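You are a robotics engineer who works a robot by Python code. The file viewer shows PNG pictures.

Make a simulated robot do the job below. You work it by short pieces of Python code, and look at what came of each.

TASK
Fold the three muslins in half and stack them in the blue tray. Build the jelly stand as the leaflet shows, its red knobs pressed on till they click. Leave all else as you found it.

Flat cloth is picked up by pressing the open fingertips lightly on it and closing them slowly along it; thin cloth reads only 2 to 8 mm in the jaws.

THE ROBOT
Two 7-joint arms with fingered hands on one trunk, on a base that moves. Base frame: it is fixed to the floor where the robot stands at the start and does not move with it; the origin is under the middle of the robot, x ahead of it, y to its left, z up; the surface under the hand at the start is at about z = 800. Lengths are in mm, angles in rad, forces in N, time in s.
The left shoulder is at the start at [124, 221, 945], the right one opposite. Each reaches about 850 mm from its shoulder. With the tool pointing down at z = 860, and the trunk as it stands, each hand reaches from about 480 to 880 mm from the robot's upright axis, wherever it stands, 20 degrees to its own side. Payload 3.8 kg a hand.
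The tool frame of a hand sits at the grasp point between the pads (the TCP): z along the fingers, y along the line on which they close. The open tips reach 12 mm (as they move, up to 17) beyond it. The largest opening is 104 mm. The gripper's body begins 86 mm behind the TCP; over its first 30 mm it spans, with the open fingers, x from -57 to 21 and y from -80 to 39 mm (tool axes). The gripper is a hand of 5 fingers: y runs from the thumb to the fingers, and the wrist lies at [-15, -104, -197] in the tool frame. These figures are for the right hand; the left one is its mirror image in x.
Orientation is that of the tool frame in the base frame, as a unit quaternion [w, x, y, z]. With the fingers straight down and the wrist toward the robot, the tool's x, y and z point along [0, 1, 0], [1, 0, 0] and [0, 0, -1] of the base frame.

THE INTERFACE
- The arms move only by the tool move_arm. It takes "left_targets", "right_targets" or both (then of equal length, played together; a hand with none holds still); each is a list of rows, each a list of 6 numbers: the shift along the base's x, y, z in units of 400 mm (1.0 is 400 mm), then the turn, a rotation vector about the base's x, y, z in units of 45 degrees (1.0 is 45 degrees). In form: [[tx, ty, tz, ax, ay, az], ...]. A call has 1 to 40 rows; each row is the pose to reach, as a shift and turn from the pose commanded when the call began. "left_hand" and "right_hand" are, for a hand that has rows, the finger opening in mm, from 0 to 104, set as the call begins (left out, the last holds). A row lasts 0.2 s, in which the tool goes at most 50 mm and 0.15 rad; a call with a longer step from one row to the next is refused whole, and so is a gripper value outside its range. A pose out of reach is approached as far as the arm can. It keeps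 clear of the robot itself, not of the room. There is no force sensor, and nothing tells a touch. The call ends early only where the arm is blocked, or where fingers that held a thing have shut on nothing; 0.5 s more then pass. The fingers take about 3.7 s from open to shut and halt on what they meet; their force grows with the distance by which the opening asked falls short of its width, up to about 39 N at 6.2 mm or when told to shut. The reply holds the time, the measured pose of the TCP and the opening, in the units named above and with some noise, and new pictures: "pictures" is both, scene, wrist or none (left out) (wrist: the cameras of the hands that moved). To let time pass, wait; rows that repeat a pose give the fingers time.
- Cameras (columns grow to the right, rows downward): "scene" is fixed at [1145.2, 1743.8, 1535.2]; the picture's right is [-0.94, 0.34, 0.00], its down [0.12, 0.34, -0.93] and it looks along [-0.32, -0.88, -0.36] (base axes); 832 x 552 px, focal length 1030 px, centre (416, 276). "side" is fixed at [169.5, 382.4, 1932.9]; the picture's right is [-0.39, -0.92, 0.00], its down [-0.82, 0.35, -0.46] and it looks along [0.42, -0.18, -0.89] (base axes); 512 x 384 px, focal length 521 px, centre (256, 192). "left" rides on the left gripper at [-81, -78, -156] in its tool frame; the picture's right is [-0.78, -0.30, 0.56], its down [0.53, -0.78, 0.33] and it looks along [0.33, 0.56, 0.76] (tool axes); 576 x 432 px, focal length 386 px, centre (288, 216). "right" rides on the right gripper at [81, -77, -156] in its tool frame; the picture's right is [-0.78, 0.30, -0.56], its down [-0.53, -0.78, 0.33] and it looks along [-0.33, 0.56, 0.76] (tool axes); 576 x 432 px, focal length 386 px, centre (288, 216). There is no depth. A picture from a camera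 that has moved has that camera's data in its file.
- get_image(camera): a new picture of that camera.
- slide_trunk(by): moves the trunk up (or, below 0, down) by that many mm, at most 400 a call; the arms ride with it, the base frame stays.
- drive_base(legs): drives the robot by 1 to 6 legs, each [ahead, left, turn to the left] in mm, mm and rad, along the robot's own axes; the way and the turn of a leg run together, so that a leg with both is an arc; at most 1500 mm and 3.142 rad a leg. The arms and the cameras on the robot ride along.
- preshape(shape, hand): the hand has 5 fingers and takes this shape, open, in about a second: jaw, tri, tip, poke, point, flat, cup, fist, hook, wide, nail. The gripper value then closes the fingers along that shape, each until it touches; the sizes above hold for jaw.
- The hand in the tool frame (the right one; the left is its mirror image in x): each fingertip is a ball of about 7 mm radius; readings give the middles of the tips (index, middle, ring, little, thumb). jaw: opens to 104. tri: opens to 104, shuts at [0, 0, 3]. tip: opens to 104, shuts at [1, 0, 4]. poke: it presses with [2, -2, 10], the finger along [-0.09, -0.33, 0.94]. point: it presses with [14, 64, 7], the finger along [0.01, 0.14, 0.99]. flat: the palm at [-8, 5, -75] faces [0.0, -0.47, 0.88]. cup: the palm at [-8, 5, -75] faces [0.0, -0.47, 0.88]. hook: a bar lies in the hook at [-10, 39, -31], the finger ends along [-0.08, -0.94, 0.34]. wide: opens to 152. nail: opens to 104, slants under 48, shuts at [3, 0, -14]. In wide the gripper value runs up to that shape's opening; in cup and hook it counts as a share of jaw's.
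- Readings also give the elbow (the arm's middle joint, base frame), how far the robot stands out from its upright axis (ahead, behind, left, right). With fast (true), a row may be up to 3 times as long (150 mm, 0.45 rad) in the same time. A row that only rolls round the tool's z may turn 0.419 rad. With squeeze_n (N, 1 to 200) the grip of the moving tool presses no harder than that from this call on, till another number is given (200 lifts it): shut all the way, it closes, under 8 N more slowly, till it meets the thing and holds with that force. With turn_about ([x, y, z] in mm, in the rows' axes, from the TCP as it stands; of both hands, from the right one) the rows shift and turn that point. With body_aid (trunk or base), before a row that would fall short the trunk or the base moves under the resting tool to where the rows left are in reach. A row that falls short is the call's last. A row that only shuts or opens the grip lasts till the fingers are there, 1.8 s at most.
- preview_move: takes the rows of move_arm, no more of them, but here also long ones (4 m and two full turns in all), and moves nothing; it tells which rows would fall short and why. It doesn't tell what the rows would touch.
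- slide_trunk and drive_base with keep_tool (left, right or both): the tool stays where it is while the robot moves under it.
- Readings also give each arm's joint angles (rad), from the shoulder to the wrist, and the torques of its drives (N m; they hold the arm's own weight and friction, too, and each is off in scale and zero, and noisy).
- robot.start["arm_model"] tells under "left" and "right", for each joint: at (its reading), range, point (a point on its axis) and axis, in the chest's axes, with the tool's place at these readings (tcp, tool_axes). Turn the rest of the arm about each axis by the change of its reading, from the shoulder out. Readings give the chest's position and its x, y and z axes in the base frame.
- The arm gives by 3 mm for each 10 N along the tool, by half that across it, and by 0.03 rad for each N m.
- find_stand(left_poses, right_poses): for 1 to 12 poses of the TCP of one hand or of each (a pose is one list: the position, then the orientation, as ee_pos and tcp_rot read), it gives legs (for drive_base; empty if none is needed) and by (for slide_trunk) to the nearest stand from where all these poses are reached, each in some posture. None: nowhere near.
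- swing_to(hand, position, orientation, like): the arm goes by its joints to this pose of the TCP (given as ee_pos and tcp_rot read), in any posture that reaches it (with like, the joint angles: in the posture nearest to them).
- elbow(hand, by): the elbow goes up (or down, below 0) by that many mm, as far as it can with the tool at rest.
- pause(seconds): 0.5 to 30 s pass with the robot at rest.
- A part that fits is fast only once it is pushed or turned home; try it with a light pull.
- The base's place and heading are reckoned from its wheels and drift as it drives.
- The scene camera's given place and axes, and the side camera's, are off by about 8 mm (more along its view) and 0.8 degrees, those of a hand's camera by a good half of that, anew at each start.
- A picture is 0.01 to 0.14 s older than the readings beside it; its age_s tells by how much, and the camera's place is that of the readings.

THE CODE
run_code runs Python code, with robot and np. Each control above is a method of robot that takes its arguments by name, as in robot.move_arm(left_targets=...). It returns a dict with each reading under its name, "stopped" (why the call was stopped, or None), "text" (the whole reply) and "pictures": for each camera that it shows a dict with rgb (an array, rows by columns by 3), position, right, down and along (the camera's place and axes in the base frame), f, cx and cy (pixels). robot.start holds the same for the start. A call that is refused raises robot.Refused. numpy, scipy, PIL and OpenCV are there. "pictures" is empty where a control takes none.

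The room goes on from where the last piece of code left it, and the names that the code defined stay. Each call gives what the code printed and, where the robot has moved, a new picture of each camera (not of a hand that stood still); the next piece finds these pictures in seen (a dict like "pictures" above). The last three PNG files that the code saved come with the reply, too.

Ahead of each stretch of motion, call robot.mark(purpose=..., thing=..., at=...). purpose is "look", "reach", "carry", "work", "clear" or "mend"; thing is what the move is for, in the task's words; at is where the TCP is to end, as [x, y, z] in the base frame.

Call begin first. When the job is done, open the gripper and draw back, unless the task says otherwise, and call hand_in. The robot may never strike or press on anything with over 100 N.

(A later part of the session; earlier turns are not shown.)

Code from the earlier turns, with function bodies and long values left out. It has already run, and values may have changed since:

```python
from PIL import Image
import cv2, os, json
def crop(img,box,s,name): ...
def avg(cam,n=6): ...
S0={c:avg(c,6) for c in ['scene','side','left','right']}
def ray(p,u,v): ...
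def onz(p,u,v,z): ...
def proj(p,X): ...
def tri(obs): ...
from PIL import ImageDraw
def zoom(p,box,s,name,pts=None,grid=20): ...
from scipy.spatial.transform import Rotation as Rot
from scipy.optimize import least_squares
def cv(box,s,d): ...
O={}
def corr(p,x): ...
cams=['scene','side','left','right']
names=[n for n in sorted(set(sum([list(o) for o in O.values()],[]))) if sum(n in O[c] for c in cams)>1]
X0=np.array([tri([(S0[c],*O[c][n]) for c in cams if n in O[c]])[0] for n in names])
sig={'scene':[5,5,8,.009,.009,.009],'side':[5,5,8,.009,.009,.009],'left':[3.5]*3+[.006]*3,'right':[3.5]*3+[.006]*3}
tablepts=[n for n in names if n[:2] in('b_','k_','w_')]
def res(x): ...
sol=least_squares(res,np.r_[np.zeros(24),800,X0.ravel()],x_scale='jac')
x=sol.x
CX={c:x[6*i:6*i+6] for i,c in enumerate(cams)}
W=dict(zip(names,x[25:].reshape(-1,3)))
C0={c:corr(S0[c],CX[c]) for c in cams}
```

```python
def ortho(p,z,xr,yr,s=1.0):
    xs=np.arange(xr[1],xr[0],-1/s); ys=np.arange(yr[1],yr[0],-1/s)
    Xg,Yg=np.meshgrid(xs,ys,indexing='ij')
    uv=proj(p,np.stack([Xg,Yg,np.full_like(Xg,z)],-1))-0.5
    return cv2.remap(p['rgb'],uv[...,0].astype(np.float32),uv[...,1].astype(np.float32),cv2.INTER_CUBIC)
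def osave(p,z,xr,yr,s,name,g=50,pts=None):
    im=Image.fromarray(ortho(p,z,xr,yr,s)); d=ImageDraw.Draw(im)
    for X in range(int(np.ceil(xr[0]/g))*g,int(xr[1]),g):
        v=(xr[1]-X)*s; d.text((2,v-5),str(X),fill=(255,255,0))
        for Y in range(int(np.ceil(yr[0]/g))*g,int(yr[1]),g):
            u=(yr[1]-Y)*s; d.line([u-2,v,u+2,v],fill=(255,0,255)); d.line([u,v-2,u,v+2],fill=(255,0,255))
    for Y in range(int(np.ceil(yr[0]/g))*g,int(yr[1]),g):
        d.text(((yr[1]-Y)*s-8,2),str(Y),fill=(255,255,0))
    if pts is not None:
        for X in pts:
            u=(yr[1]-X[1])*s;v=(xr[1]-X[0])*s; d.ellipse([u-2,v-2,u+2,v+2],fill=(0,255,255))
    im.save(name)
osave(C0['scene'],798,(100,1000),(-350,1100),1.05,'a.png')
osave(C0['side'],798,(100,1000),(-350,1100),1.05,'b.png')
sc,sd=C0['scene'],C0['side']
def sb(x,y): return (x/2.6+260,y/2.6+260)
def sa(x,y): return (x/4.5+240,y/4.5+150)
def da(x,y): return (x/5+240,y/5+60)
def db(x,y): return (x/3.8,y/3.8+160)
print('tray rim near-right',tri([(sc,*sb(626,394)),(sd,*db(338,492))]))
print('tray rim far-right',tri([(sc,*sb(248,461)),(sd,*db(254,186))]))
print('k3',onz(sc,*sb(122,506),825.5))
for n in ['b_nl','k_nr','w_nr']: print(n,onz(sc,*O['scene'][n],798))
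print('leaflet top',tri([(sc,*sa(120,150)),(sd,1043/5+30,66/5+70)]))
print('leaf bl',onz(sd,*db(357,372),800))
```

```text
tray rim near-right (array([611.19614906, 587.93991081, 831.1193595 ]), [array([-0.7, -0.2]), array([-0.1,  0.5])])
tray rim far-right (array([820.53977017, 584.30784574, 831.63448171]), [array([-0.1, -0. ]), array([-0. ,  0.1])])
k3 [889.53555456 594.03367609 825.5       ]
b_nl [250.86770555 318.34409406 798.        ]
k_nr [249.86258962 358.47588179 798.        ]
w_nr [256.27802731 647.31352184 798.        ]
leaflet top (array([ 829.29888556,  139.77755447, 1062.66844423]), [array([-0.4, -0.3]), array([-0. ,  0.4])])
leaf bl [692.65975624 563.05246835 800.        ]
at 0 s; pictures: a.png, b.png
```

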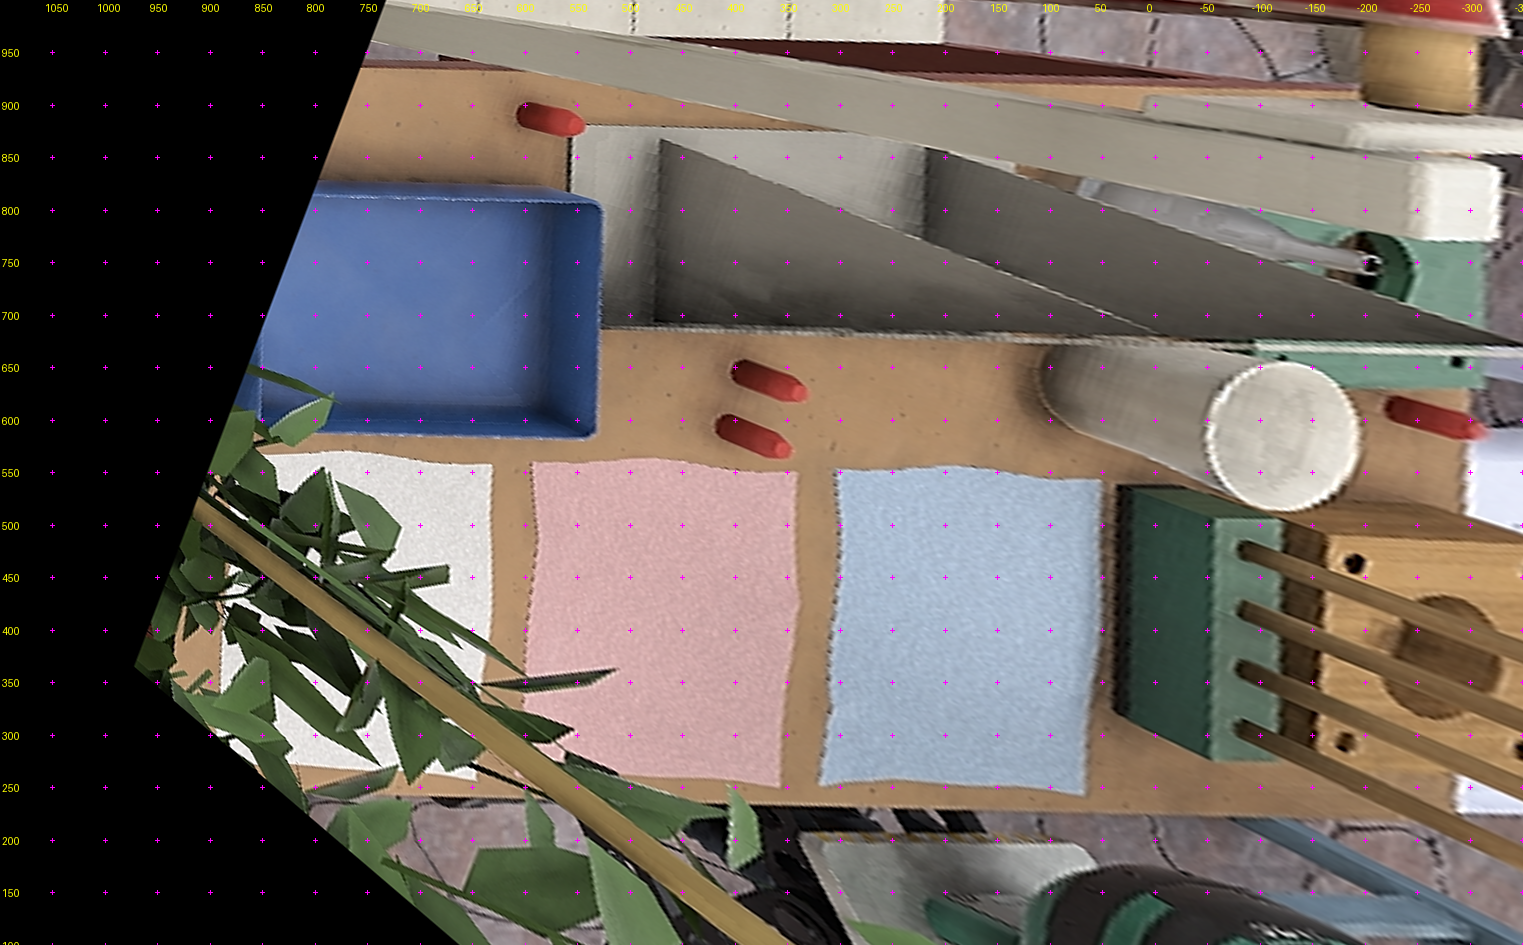

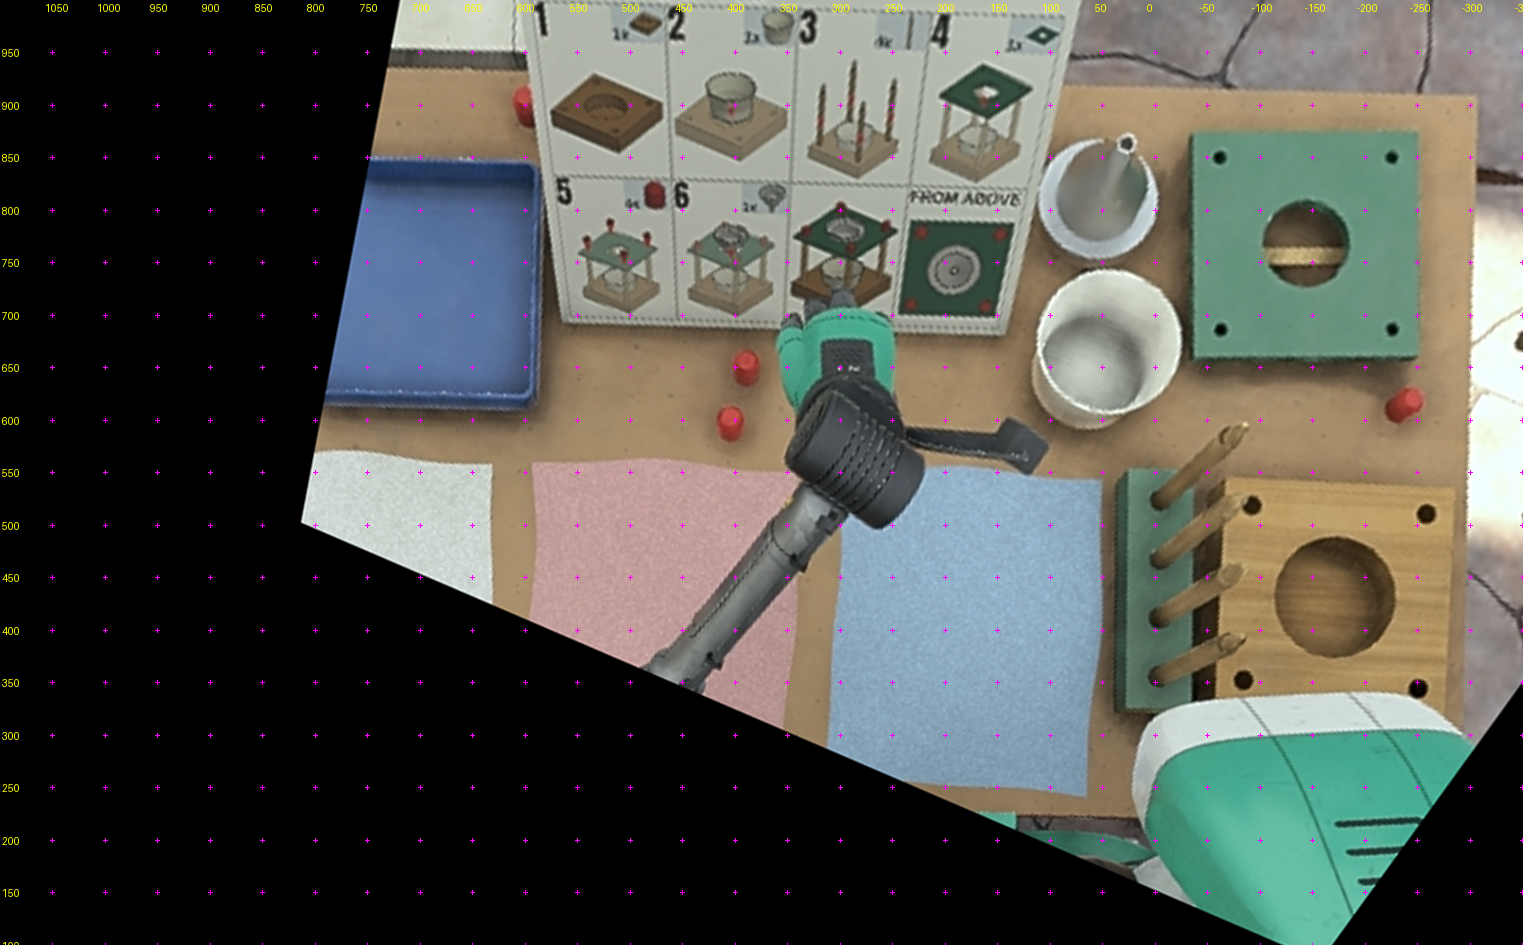

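```python
zoom(S0['scene'],(480,0,832,460),3,'a.png')
for n,(u,v) in dict(leg1=(790,318),leg2=(533,247),track=(770,345)).items(): print(n,onz(sc,u,v,0))
for z in (700,750,800): print(z,[onz(sc,u,v,z).round(0) for u,v in [(672,142),(831,128),(650,70)]])
qd=[0,0.70711,0.70711,0]
def pose(x,y,z,q=qd): return [x,y,z]+list(q)
for yc in (185,475,765):
    r=robot.find_stand(left_poses=[pose(400,yc+110,810),pose(400,yc+110,1000)],right_poses=[pose(400,yc-110,810),pose(400,yc-110,1000)])
    print(yc,r.get('text'))
r=robot.find_stand(left_poses=[pose(790,845,815),pose(620,845,1000)],right_poses=[pose(790,625,815),pose(620,625,1000)]);print(r)
r=robot.find_stand(left_poses=[pose(400,875,810),pose(790,845,815),pose(620,845,1000)],right_poses=[pose(400,655,810),pose(790,625,815),pose(620,625,1000)]);print(r)
```

```text
leg1 [-1293.88740725 -1027.88908029     0.        ]
leg2 [ -758.15647539 -2053.27122912     0.        ]
track [-1080.39650388  -865.01491577     0.        ]
700 [array([ -750., -1061.,   700.]), array([-1355., -1024.,   700.]), array([-1375., -2197.,   700.])]
750 [array([-636., -893.,  750.]), array([-1205.,  -858.,   750.]), array([-1224., -1962.,   750.])]
800 [array([-523., -726.,  800.]), array([-1055.,  -693.,   800.]), array([-1073., -1726.,   800.])]
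185 legs: [[-75.0, 0.0, 0.0]]
by: 0.0
475 legs: [[0.0, 150.0, 0.0]]
by: 100.0
765 legs: [[0.0, 450.0, 0.0]]
by: 100.0
{'stopped': None, 'text': 'legs: [[75.0, 600.0, 0.0]]\nby: 100.0', 'legs': [[75.0, 600.0, 0.0]], 'by': 100.0, 'pictures': {}}
{'stopped': None, 'text': 'legs: None\nby: None', 'legs': None, 'by': None, 'pictures': {}}
at 0 s; pictures: scene, side, a.png
```

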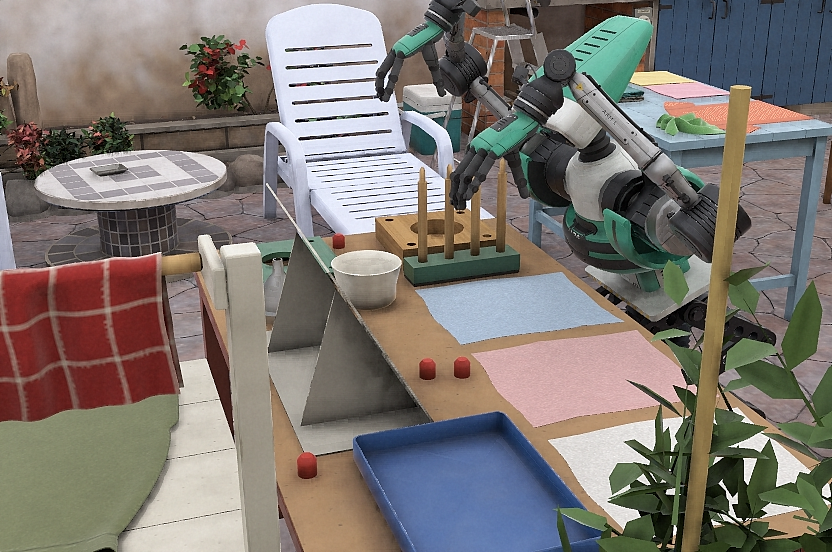

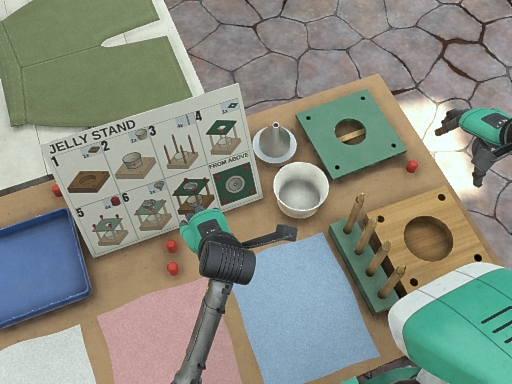

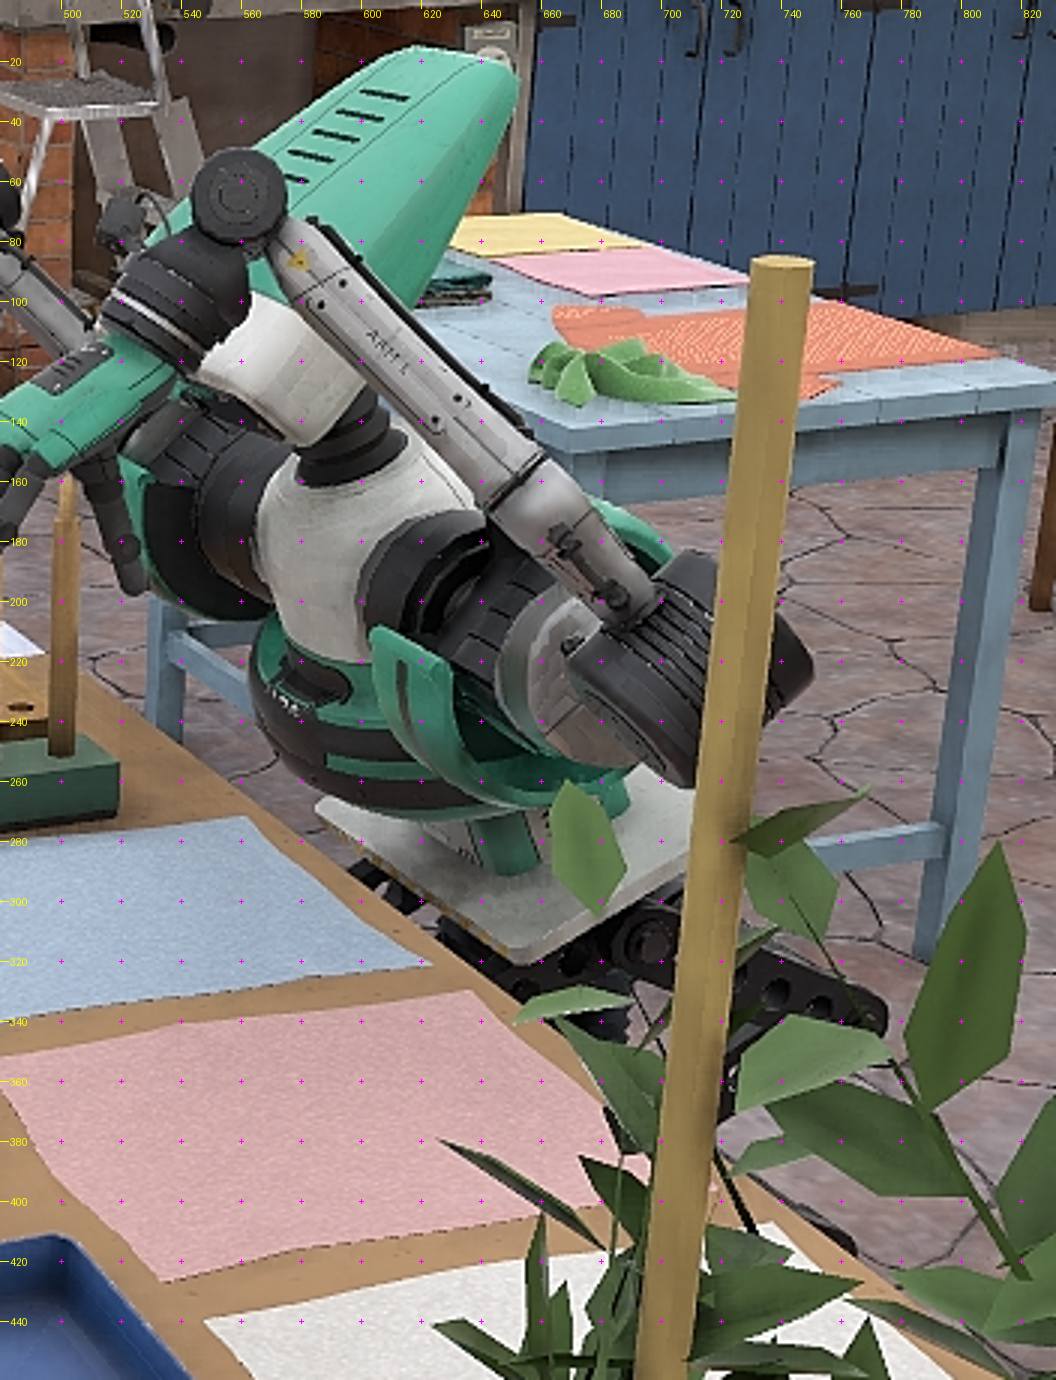

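```python
print('tray nl',onz(sc,*sb(893,717),831.4))
AM=robot.start['arm_model']
R0=np.array([[0,1,0],[1,0,0],[0,0,-1]],float).T
def q2R(q): return Rot.from_quat([q[1],q[2],q[3],q[0]]).as_matrix()
def R2q(R): q=Rot.from_matrix(R).as_quat(); return [q[3],q[0],q[1],q[2]]
def RR(yaw=0,tilt=0,roll=0):
    # tilt>0: fingers point forward; roll about hand's forward axis; yaw about z
    return Rot.from_euler('z',yaw,degrees=True).as_matrix()@Rot.from_euler('y',-tilt,degrees=True).as_matrix()@Rot.from_euler('x',roll,degrees=True).as_matrix()@R0
def fkc(h,q,pts=False):
    m=AM[h];R=np.eye(3);t=np.zeros(3);Pn=[];Ax=[]
    for i in range(7):
        a=np.array(m['axis'][i]);a=a/np.linalg.norm(a);p=np.array(m['point'][i])
        Pn.append(R@p+t);Ax.append(R@a)
        Ri=Rot.from_rotvec(a*(q[i]-m['at'][i])).as_matrix()
        t=t+R@(p-Ri@p);R=R@Ri
    T=R@np.array(m['tcp'])+t;RT=R@np.array(m['tool_axes']).T
    return (T,RT,np.array(Pn),np.array(Ax)) if pts else (T,RT)
def ik(h,p,R,chest,q0,it=60,w=0.3):
    cp,cR=chest; p=cR.T@(np.array(p)-cp);R=cR.T@R
    rg=np.array(AM[h]['range']);q=np.array(q0,float)
    for k in range(it):
        T,RT,Pn,Ax=fkc(h,q,True)
        e=np.r_[(p-T)/300,Rot.from_matrix(R@RT.T).as_rotvec()]
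        J=np.r_[np.cross(Ax,T-Pn).T/300,Ax.T]
        Jp=J.T@np.linalg.inv(J@J.T+1e-3*np.eye(6))
        z=(q-rg.mean(1))/((rg[:,1]-rg[:,0])/2)
        dq=Jp@e+((np.eye(7)-np.linalg.pinv(J)@J)@(-w*z**7) if k<it-8 else 0)
        dq*=min(1,0.3/np.abs(dq).max().clip(1e-9))
        q=np.clip(q+dq,rg[:,0]+.02,rg[:,1]-.02)
    T,RT,Pn,Ax=fkc(h,q,True)
    err=np.linalg.norm(p-T)+300*np.linalg.norm(Rot.from_matrix(R@RT.T).as_rotvec())
    return q,err,np.minimum(q-rg[:,0],rg[:,1]-q),Pn@cR.T+cp
ST={'r':robot.start}
CMD={h:[np.array(robot.start[h+'_ee_pos']),q2R(robot.start[h+'_tcp_rot'])] for h in('left','right')}
def chest(): r=ST['r']; return np.array(r['chest position']),np.array(r['chest axes']).T
def row(h,p,R): return list((np.array(p)-CMD[h][0])/400)+list(Rot.from_matrix(R@CMD[h][1].T).as_rotvec()/(np.pi/4))
def prev(L=None,R=None):
    kw={}
    if L: kw['left_targets']=[row('left',*a) for a in L]
    if R: kw['right_targets']=[row('right',*a) for a in R]
    return robot.preview_move(**kw)['text']
for x,sep,roll in [(520,110,0),(520,90,0),(520,90,8),(520,85,15),(500,90,10),(450,90,10)]:
    print(x,sep,roll,prev([((x,sep+30,1000),RR(roll=-roll)),((x,sep,812),RR(roll=-roll))],[((x,-sep-30,1000),RR(roll=roll)),((x,-sep,812),RR(roll=roll))]))
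print(RR(roll=10)[:,2],RR(tilt=10)[:,2])
```

```text
tray nl [620.90777792 892.64654686 831.4       ]
520 110 0 every row is in reach
left fingertips at the last pose, as now bent (base frame): [[577.0, 104.0, 810.0], [578.0, 121.0, 809.0], [579.0, 138.0, 813.0], [576.0, 153.0, 831.0], [460.0, 110.0, 810.0]]
right fingertips at the last pose, as now bent (base frame): [[578.0, -104.0, 809.0], [579.0, -121.0, 808.0], [579.0, -138.0, 812.0], [577.0, -153.0, 831.0], [461.0, -110.0, 810.0]]
520 90 0 every row is in reach
left fingertips at the last pose, as now bent (base frame): [[577.0, 84.0, 810.0], [578.0, 101.0, 809.0], [579.0, 118.0, 813.0], [576.0, 133.0, 831.0], [460.0, 90.0, 810.0]]
right fingertips at the last pose, as now bent (base frame): [[578.0, -84.0, 809.0], [579.0, -101.0, 808.0], [579.0, -118.0, 812.0], [577.0, -133.0, 831.0], [461.0, -90.0, 810.0]]
520 90 8 every row is in reach
left fingertips at the last pose, as now bent (base frame): [[577.0, 84.0, 810.0], [578.0, 100.0, 807.0], [579.0, 118.0, 809.0], [576.0, 135.0, 825.0], [460.0, 90.0, 810.0]]
right fingertips at the last pose, as now bent (base frame): [[578.0, -84.0, 810.0], [579.0, -100.0, 807.0], [579.0, -118.0, 808.0], [577.0, -135.0, 825.0], [461.0, -90.0, 810.0]]
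520 85 15 every row is in reach
left fingertips at the last pose, as now bent (base frame): [[577.0, 78.0, 811.0], [578.0, 95.0, 806.0], [579.0, 112.0, 805.0], [576.0, 131.0, 820.0], [460.0, 85.0, 810.0]]
right fingertips at the last pose, as now bent (base frame): [[578.0, -79.0, 811.0], [579.0, -95.0, 806.0], [579.0, -112.0, 805.0], [577.0, -132.0, 820.0], [461.0, -85.0, 810.0]]
500 90 10 every row is in reach
left fingertips at the last pose, as now bent (base frame): [[557.0, 84.0, 811.0], [558.0, 100.0, 807.0], [559.0, 118.0, 808.0], [556.0, 136.0, 824.0], [440.0, 90.0, 810.0]]
right fingertips at the last pose, as now bent (base frame): [[558.0, -84.0, 810.0], [559.0, -100.0, 807.0], [559.0, -118.0, 808.0], [557.0, -136.0, 824.0], [441.0, -90.0, 810.0]]
450 90 10 left hand would fall short: row 2 (row 2: joint 4 at its end (1 is at the shoulder); short by 24.0 mm and 0.0 rad; the last pose is in reach with the trunk moved by 50.0 mm; with body_aid the robot looks for a place from which the rows are in reach)
right hand would fall short: row 2 (row 2: joint 4 at its end (1 is at the shoulder); short by 24.0 mm and 0.0 rad; the last pose is in reach with the trunk moved by 50.0 mm; with body_aid the robot looks for a place from which the rows are in reach)
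left fingertips at the last pose, as now bent (base frame): [[507.0, 84.0, 811.0], [508.0, 100.0, 807.0], [509.0, 118.0, 808.0], [506.0, 136.0, 824.0], [390.0, 90.0, 810.0]]
right fingertips at the last pose, as now bent (base frame): [[508.0, -84.0, 810.0], [509.0, -100.0, 807.0], [509.0, -118.0, 808.0], [507.0, -136.0, 824.0], [391.0, -90.0, 810.0]]
[ 0.          0.17364818 -0.98480775] [ 0.17364818  0.         -0.98480775]
at 0 s; pictures: scene, side
```

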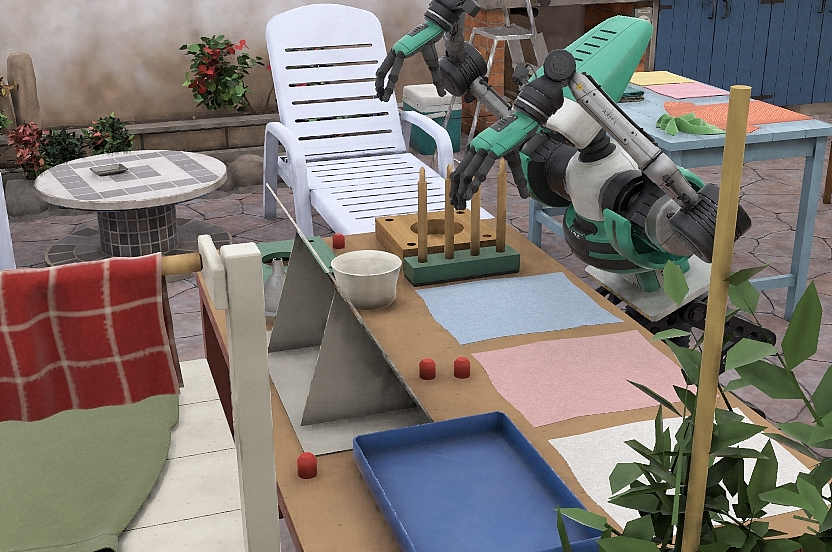

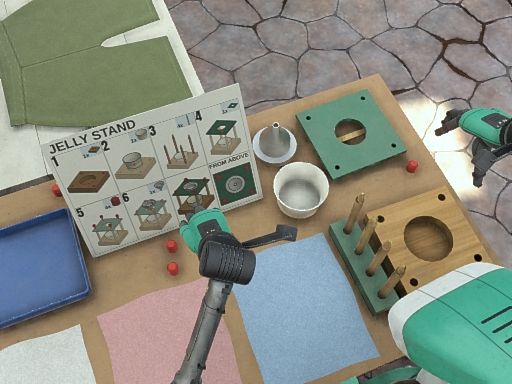

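```python
print(robot.get_image(camera='side').keys())
LOG=[]
def upd(r,sync=None):
    ST['r']=r
    for h in('left','right'):
        if h+'_ee_pos' in r: LOG.append((h,r[h+'_shape'],r[h+'_finger_gap'],np.array(r[h+'_fingertips'])))
    if r.get('stopped'): print('STOPPED',r['stopped'])
    return r
def meas(h): r=ST['r']; return np.array(r[h+'_ee_pos'],float),q2R(r[h+'_tcp_rot'])
def sync(*hs):
    for h in hs or('left','right'): CMD[h]=list(meas(h))
def ypr(R):
    e=Rot.from_matrix(R@R0.T).as_euler('ZYX',degrees=True); return np.array([e[0],-e[1],e[2]]).round(1)
def show(*hs):
    r=ST['r']
    for h in hs or('left','right'):
        p,R=meas(h);print(h,p,'ypr',ypr(R),'gap',r[h+'_finger_gap'],'dev',(p-CMD[h][0]).round(1),'q',r[h+'_joint angles'],'tq',r[h+'_joint torques'],'elbow',r[h+'_elbow'])
    print('base',r['robot x, y, heading'],'chest',r['chest position'],'t',r['clock'])
def drive(legs,**k):
    r=upd(robot.drive_base(legs=legs,**k)); sync(); return r
robot.mark(purpose='reach',thing='blue muslin',at=[398,98,830])
r=drive([[-120,180,0]]); print(r['text'])
upd(robot.preshape(shape='tri',hand='right')); r=upd(robot.preshape(shape='tri',hand='left'))
print(r['right_fingertips'],r['left_fingertips']); sync(); show()
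```

```text
dict_keys(['stopped', 'text', 'taken', 'pictures'])
clock: 2.3
left_ee_pos: [385.8, 496.0, 1058.1]
left_tcp_rot: [0.0, 0.707, 0.707, 0.002]
left_finger_gap: 103.7
left_shape: jaw
left_fingertips: [[-6.9, 58.3, 2.9], [10.7, 58.6, 4.9], [27.8, 60.2, 0.0], [42.8, 56.7, -19.5], [0.1, -58.8, 2.3]]
left_joint angles: [2.686, 1.21, -1.408, 1.813, 1.639, -1.773, 0.609]
left_joint torques: [6.86, -3.84, 9.07, -1.77, -0.49, 0.46, 0.04]
left_elbow: [98.0, 670.0, 1033.0]
right_ee_pos: [348.3, 39.4, 1129.8]
right_tcp_rot: [0.002, 0.708, 0.706, -0.003]
right_finger_gap: 103.7
right_shape: jaw
right_fingertips: [[5.3, 58.1, 3.0], [-12.0, 59.0, 4.3], [-28.2, 59.4, -0.1], [-43.1, 57.4, -18.9], [-0.1, -58.7, 1.2]]
right_joint angles: [2.838, 0.761, -1.374, 1.691, -1.377, 1.894, -2.166]
right_joint torques: [8.71, -1.78, 4.46, -2.84, -0.64, -0.57, -0.19]
right_elbow: [151.0, -215.1, 1123.0]
trunk travel left (down, up): [-56.0, 400.0]
robot x, y, heading: [-124.7, 186.5, 0.0]
stands out: [580.0, 390.0, 550.0, 470.0]
chest position: [-34.2, 186.2, 960.8]
chest axes: [[0.9151, 0.0013, -0.4031], [-0.0016, 1.0, -0.0005], [0.4031, 0.0011, 0.9151]]
[[7.9, 58.1, 3.6], [-8.8, 59.0, 4.0], [-25.4, -6.9, -55.2], [-36.7, -8.1, -61.8], [0.2, -60.2, 2.0]] [[-7.8, 58.1, 3.7], [9.2, 59.1, 4.9], [24.8, -7.7, -50.0], [35.8, -8.8, -55.1], [0.1, -58.8, 2.3]]
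left [ 386.4  495.3 1058. ] ypr [-0.   0.2  0.3] gap 102.1 dev [0. 0. 0.] q [2.686, 1.21, -1.408, 1.813, 1.639, -1.773, 0.609] tq [7.13, -4.14, 9.16, -2.05, -0.51, 0.4, -0.01] elbow [99.1, 670.0, 1033.0]
right [ 348.7   38.7 1129.2] ypr [-0.2 -0.1 -0.4] gap 102.3 dev [0. 0. 0.] q [2.838, 0.761, -1.374, 1.691, -1.377, 1.894, -2.166] tq [8.75, -1.79, 5.07, -3.01, -0.53, -0.55, -0.19] elbow [151.0, -215.1, 1123.0]
base [-124.6, 186.4, 0.0] chest [-33.8, 185.8, 960.7] t 4.1
at 4 s; pictures: scene, right, left, side
```

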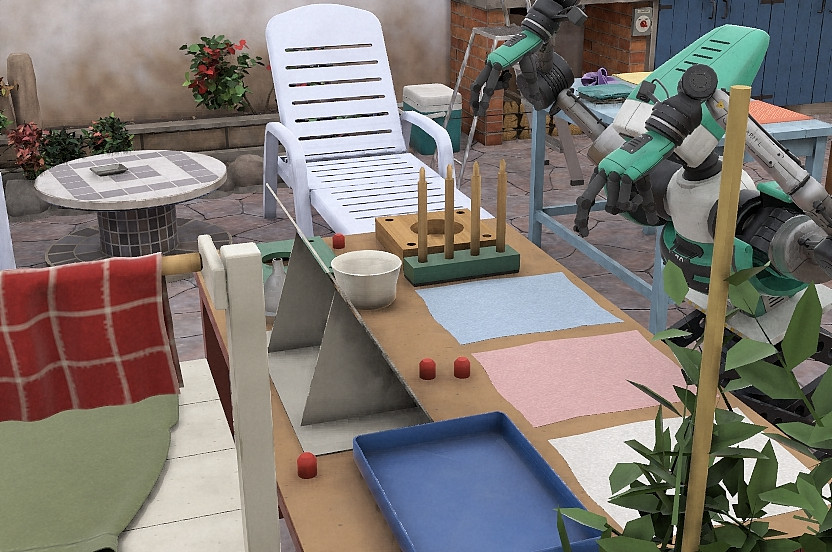

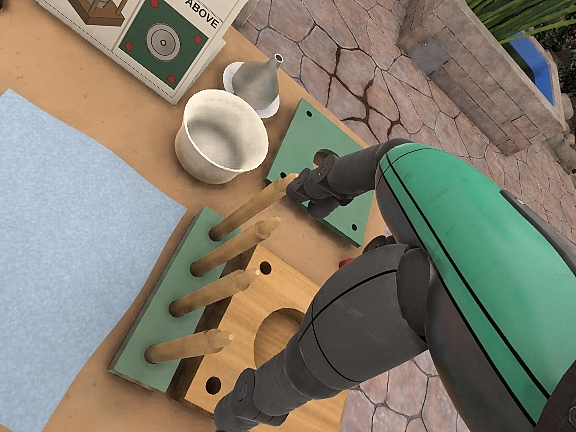

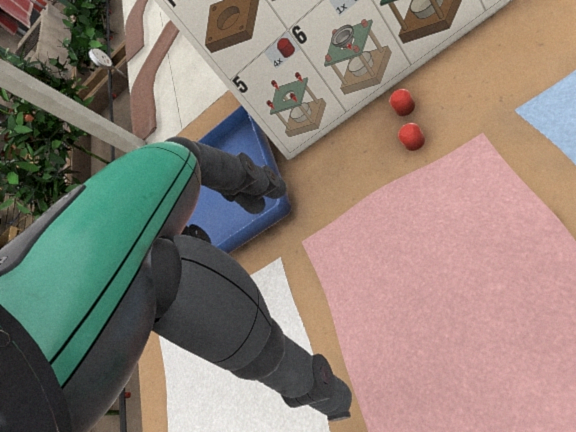

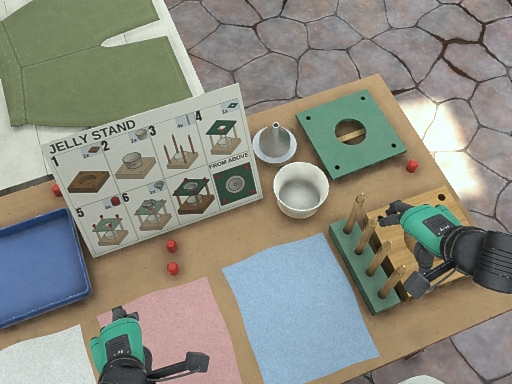

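```python
S1={c:avg(c,4) for c in ['left','right','side']}
for c,n in (('left','a.png'),('right','b.png')):
    q=corr(S1[c],CX[c]); pts=[proj(q,W[k])-0.5 for k in W]
    zoom(q,(0,0,576,432),2.6,n,pts=pts)
zoom(S1['side'],(80,220,512,384),3.5,'c.png')
```

```text
at 4 s; pictures: a.png, b.png, c.png
```

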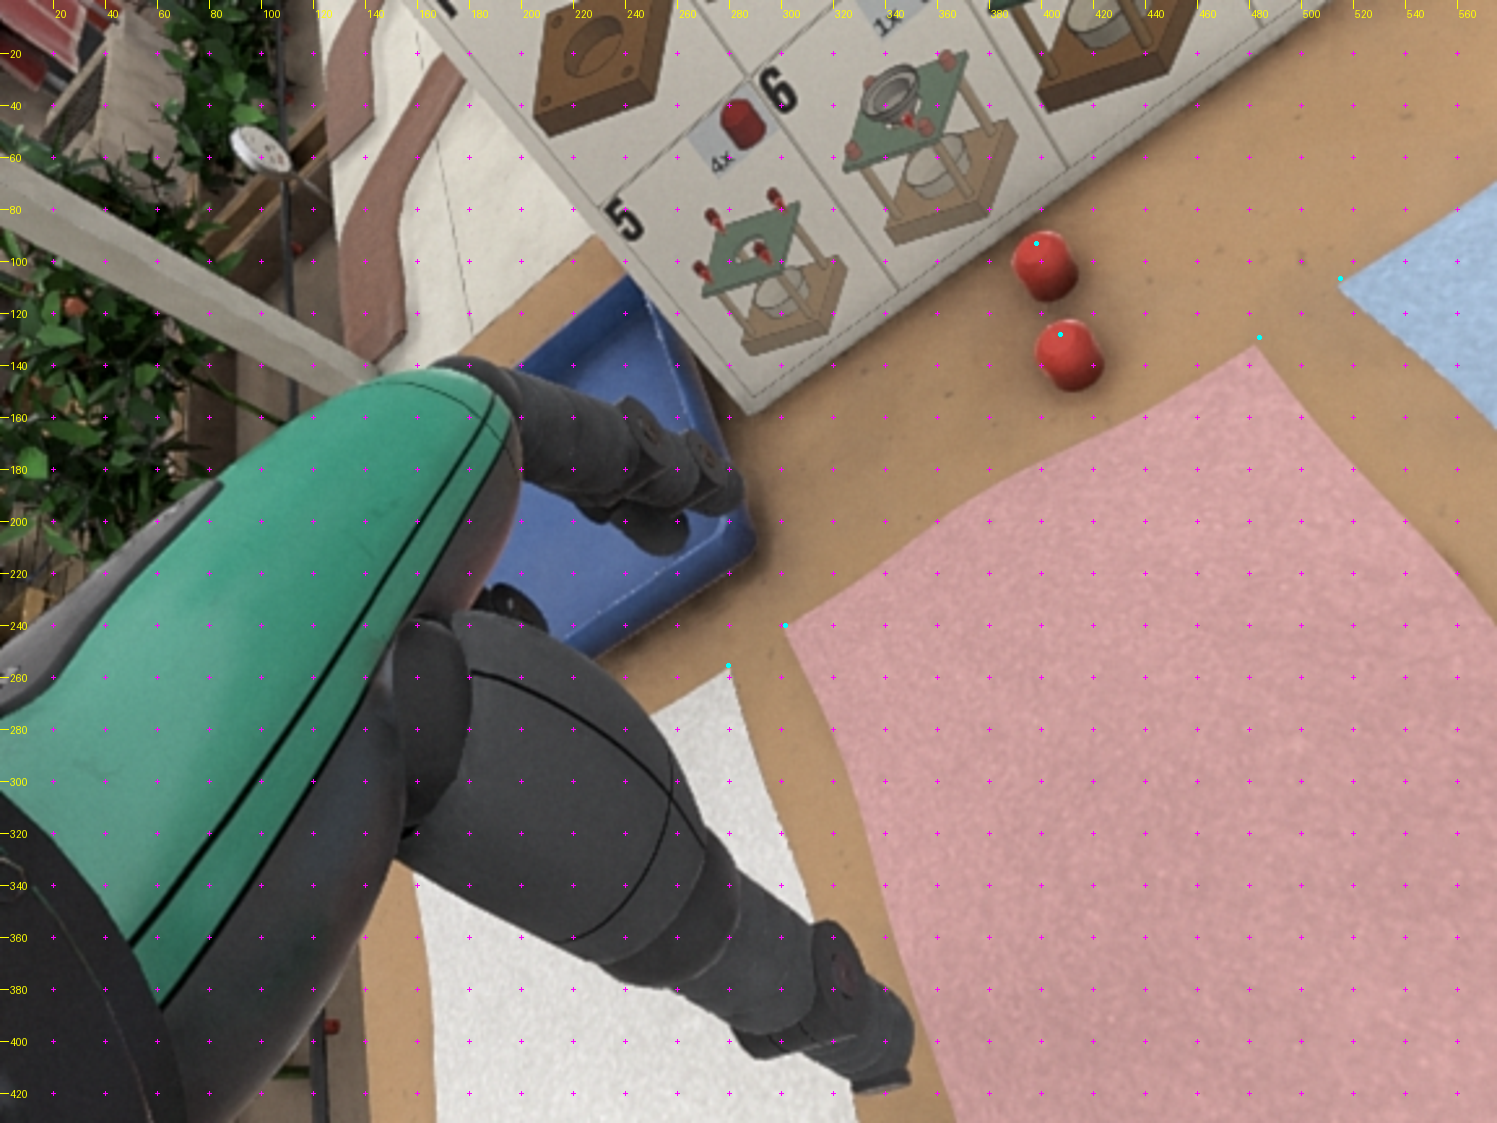

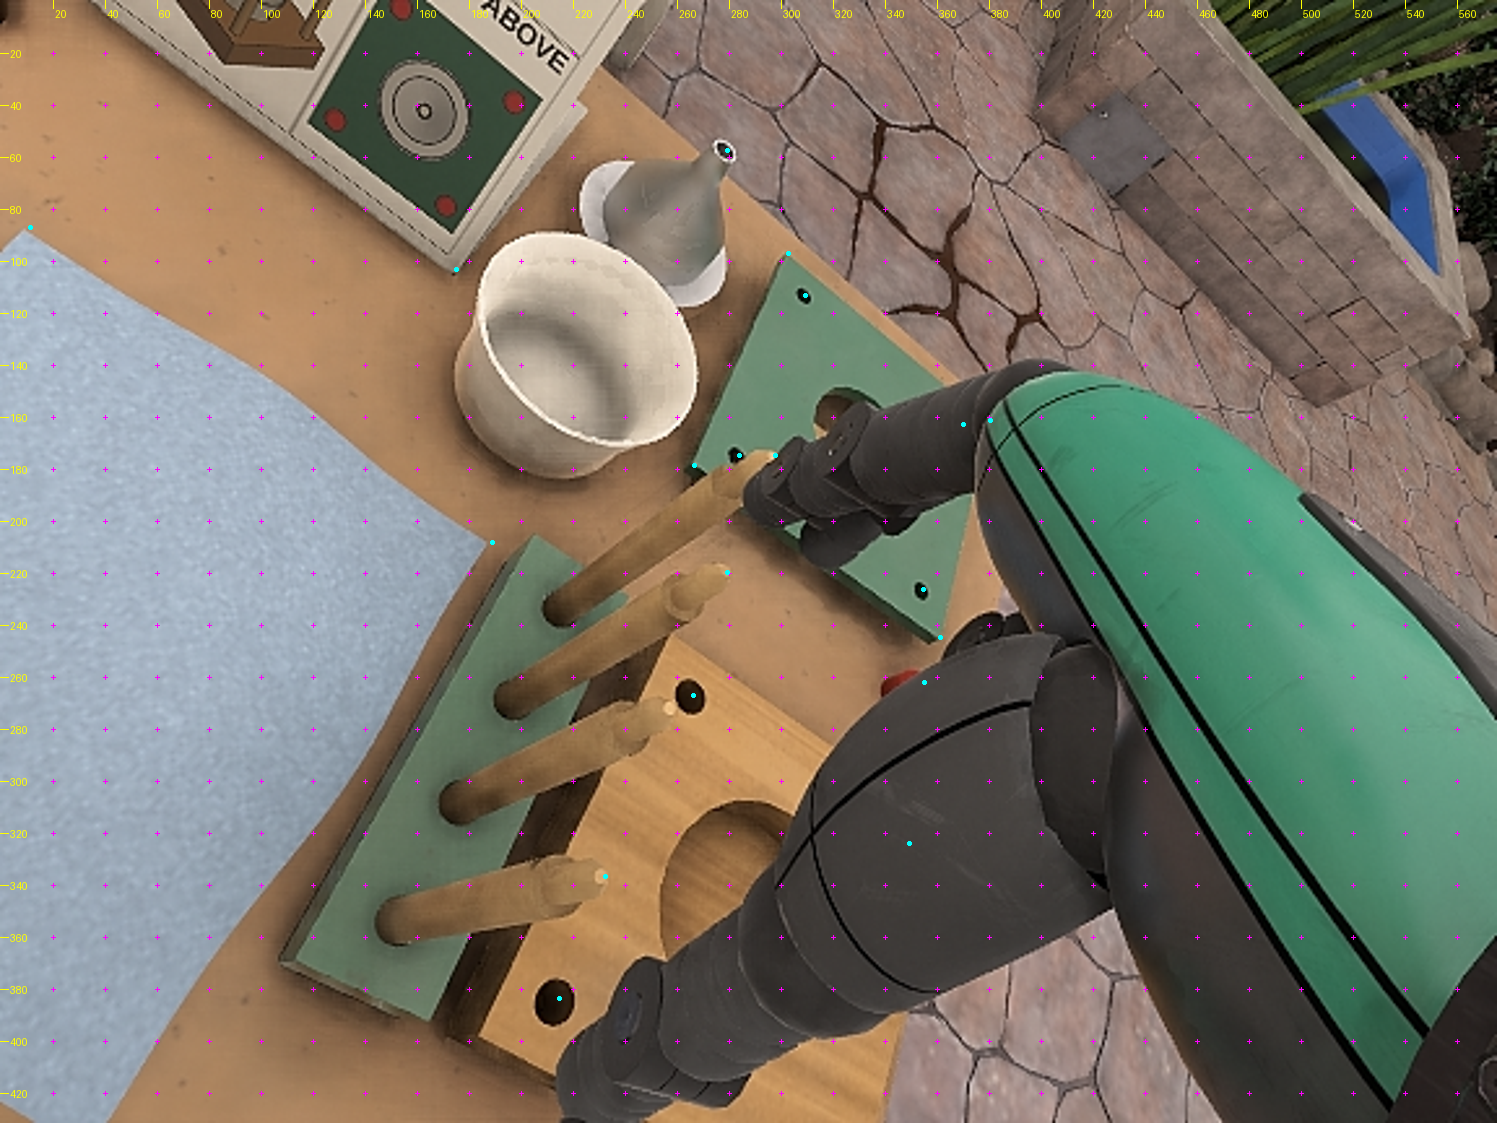

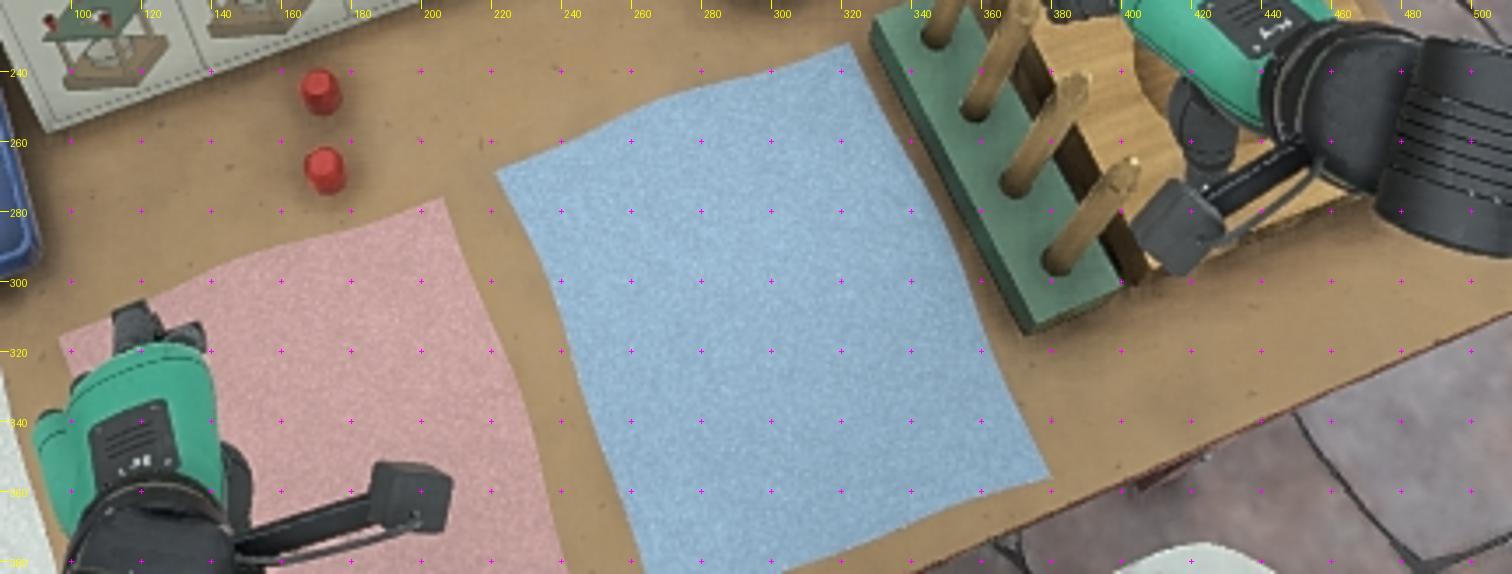

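```python
from scipy.interpolate import PchipInterpolator
def mkpath(h,wps):
    p0,Rc=CMD[h]; Ps=[np.array(p0,float)];Rs=[Rc]
    for w in wps:
        if isinstance(w,tuple) and len(w)==2: p,R=w
        else: p,R=w,None
        Ps.append(np.array(p,float));Rs.append(Rs[-1] if R is None else R)
    d=[max(np.linalg.norm(Ps[i+1]-Ps[i]),320*Rot.from_matrix(Rs[i+1]@Rs[i].T).magnitude(),1e-3) for i in range(len(wps))]
    return np.array(Ps),Rs,np.array(d)
def plan(paths,step=40,n=None,ease=True):
    M={h:mkpath(h,w) for h,w in paths.items()}
    same=len(set(len(m[2]) for m in M.values()))==1
    dd=np.max([m[2] for m in M.values()],0) if same else None
    N=n or max(1,int(np.ceil(max((dd if same else m[2]).sum() for m in M.values())/step))+(1 if ease else 0))
    while True:
        if ease and N>2:
            v=np.ones(N); v[0]=v[-1]=0.5
            if N>5: v[0]=v[-1]=0.35; v[1]=v[-2]=0.75
        else: v=np.ones(N)
        ss=np.cumsum(v)/v.sum(); out={};ok=True
        for h,(Ps,Rs,d) in M.items():
            k=np.r_[0,np.cumsum(dd if same else d)];k/=k[-1]
            pp=PchipInterpolator(k,Ps)(ss); L=[]
            for s,p in zip(ss,pp):
                i=min(np.searchsorted(k,s,side='right')-1,len(d)-1); t=(s-k[i])/(k[i+1]-k[i])
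                L.append((p,Rot.from_rotvec(t*Rot.from_matrix(Rs[i+1]@Rs[i].T).as_rotvec()).as_matrix()@Rs[i]))
            F=[(Ps[0],Rs[0])]+L
            for a,b in zip(F[:-1],F[1:]):
                if np.linalg.norm(a[0]-b[0])>48 or Rot.from_matrix(b[1]@a[1].T).magnitude()>0.143: ok=False
            out[h]=L
        if ok: return out
        N+=1
def play(pl,lh=None,rh=None,**k):
    kw=dict(k)
    for h,L in pl.items(): kw[h+'_targets']=[[float(x) for x in row(h,*a)] for a in L]
    if lh is not None: kw['left_hand']=float(lh)
    if rh is not None: kw['right_hand']=float(rh)
    r=upd(robot.move_arm(**kw))
    for h,L in pl.items():
        CMD[h]=[np.array(L[-1][0],float),L[-1][1]]
        if r.get('stopped'): print(h,'short by',(meas(h)[0]-CMD[h][0]).round(1)); sync(h)
    return r
def go(L=None,R=None,lh=None,rh=None,step=40,n=None,ease=True,dry=False,**k):
    paths={}
    if L is not None: paths['left']=L
    if R is not None: paths['right']=R
    pl=plan(paths,step,n,ease)
    if dry:
        t=prev(pl.get('left'),pl.get('right')); print(len(list(pl.values())[0]),'rows:',t); return t
    return play(pl,lh,rh,**k)
RL=RR(yaw=-9,roll=-5); RRt=RR(yaw=-2)
Lw=[((400,340,980),RL),((402,284,850),RL)]; Rw=[((385,108,1050),RRt),((396,99,850),RRt)]
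t=go(Lw,Rw,dry=True)
if 'every row' in t:
    robot.mark(purpose='reach',thing='blue muslin',at=[396,99,850])
    r=go(Lw,Rw,lh=50,rh=50); show(); print(r['left_fingertips'],r['right_fingertips'])
```

```text
11 rows: every row is in reach
left fingertips at the last pose, as now bent (base frame): [[457.0, 267.0, 848.0], [461.0, 283.0, 846.0], [398.0, 314.0, 898.0], [399.0, 326.0, 903.0], [343.0, 293.0, 849.0]]
right fingertips at the last pose, as now bent (base frame): [[454.0, 105.0, 847.0], [454.0, 88.0, 846.0], [388.0, 74.0, 906.0], [386.0, 63.0, 913.0], [336.0, 101.0, 849.0]]
left [401.9 284.1 850.2] ypr [-9.1  0.  -5.1] gap 48.7 dev [-0.1  0.1  0.2] q [2.33, 0.984, -1.595, 2.234, 1.333, -1.304, 1.182] tq [9.47, -0.78, 11.31, -2.15, -0.68, 0.18, 0.0] elbow [176.9, 634.0, 1008.1]
right [395.9  98.7 850.2] ypr [-1.9 -0.   0. ] gap 50.2 dev [-0.1 -0.3  0.2] q [2.438, 0.827, -1.682, 2.224, -1.834, 1.471, -1.693] tq [11.24, -0.89, 6.99, -2.52, -0.64, -0.15, -0.26] elbow [202.1, -230.1, 1039.1]
base [-124.7, 186.4, 0.0] chest [-34.0, 185.8, 961.2] t 7.0
[[-8.6, 32.2, 3.8], [9.4, 31.8, 4.1], [25.4, -7.5, -54.9], [37.3, -8.5, -62.1], [0.7, -33.2, 3.2]] [[9.4, 31.5, 3.3], [-9.6, 31.8, 3.3], [-25.4, -6.9, -55.2], [-37.4, -7.6, -61.7], [0.3, -33.8, 1.3]]
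at 7 s; pictures: scene, right, left, side
```

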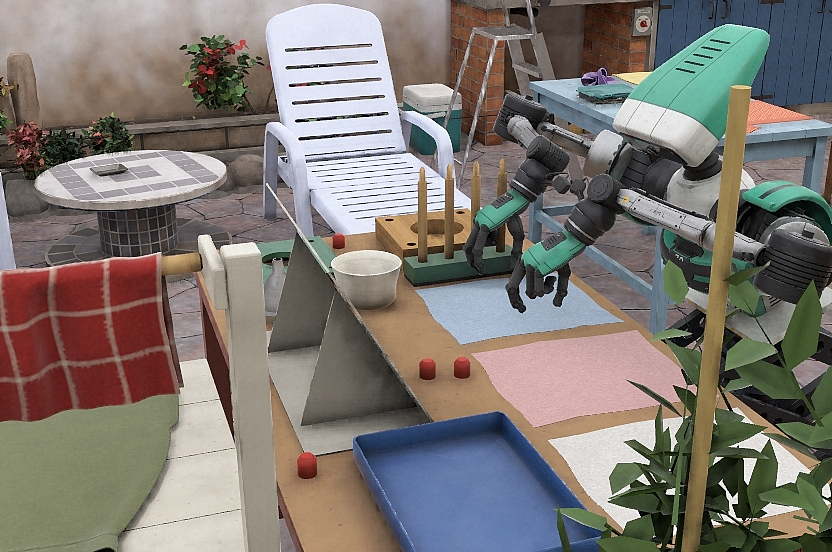

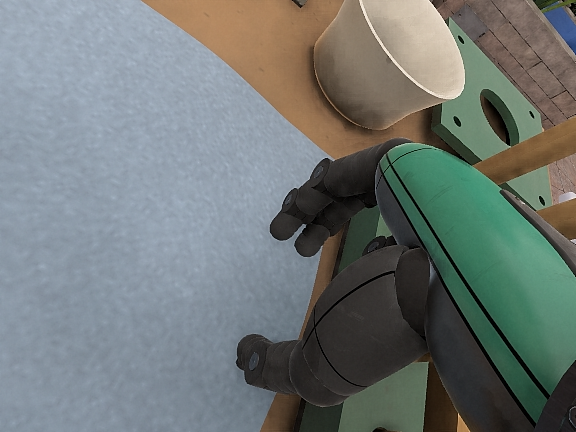

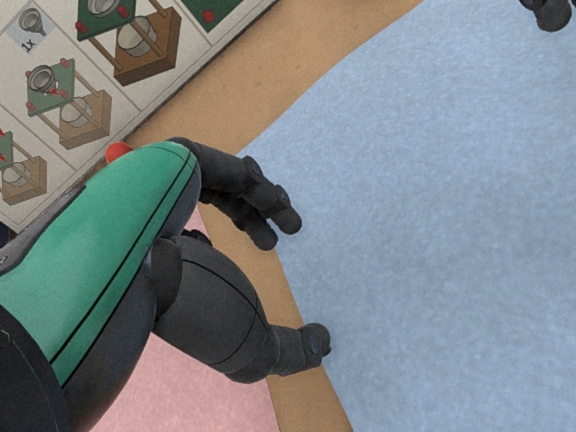

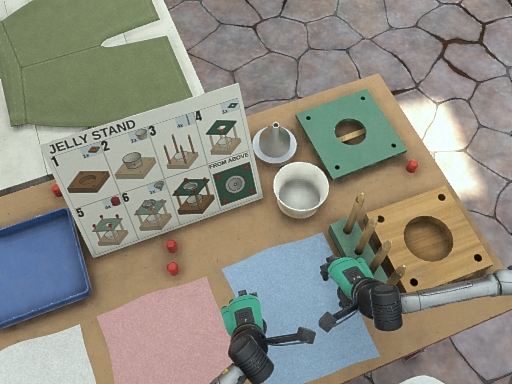

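```python
def jac(h,r=None):
    r=r or ST['r']; cp=np.array(r['chest position']);cR=np.array(r['chest axes']).T
    T,RT,Pn,Ax=fkc(h,r[h+'_joint angles'],True)
    return np.r_[cR@np.cross(Ax,T-Pn).T/1000,cR@Ax.T]
def force(h,r0,r1=None):
    r1=r1 or ST['r']; dt=np.array(r1[h+'_joint torques'])-np.array(r0[h+'_joint torques'])
    J=jac(h,r1)[:3]; w=np.array([1,1,1,1,2,3,3.])
    return -np.linalg.lstsq(J.T*w[:,None],dt*w,rcond=None)[0].round(1)
r0=ST['r']
robot.mark(purpose='reach',thing='blue muslin',at=[396,99,807])
RLb=RR(yaw=-9,tilt=1,roll=-4); RRb=RR(yaw=-2,tilt=1.5)
pl={'left':[((402,283,z),RLb) for z in (838,822,813,809,807)],'right':[((395.5,98,z),RRb) for z in (838,822,813,809,807)]}
r=play(pl); show(); print(force('left',r0),force('right',r0)); print(r['left_fingertips'],r['right_fingertips'])
```

```text
left [400.9 283.4 815. ] ypr [-8.8  1.  -4. ] gap 50.4 dev [-1.1  0.4  8. ] q [2.29, 0.986, -1.674, 2.276, 1.206, -1.255, 1.243] tq [3.54, -2.31, 2.07, 0.44, 0.96, -0.38, -0.29] elbow [180.0, 634.1, 998.9]
right [394.7  99.  814.7] ypr [-1.9  1.1  0.5] gap 50.2 dev [-0.8  1.   7.7] q [2.391, 0.836, -1.756, 2.271, -1.951, 1.417, -1.623] tq [5.57, -1.52, 1.14, -0.15, 0.53, 0.24, -0.39] elbow [205.0, -232.1, 1027.0]
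base [-124.6, 186.5, 0.0] chest [-36.7, 185.6, 961.9] t 8.5
[-0.   2.3 19.2] [-0.   0.4 14.6]
[[-8.6, 32.2, 3.8], [9.2, 32.0, 2.6], [25.4, -7.5, -54.9], [37.3, -8.5, -62.1], [0.7, -33.2, 3.2]] [[9.4, 31.5, 3.3], [-9.6, 31.8, 3.3], [-25.4, -6.9, -55.2], [-37.4, -7.6, -61.7], [-0.8, -31.7, 2.8]]
at 9 s; pictures: scene, right, left, side
```

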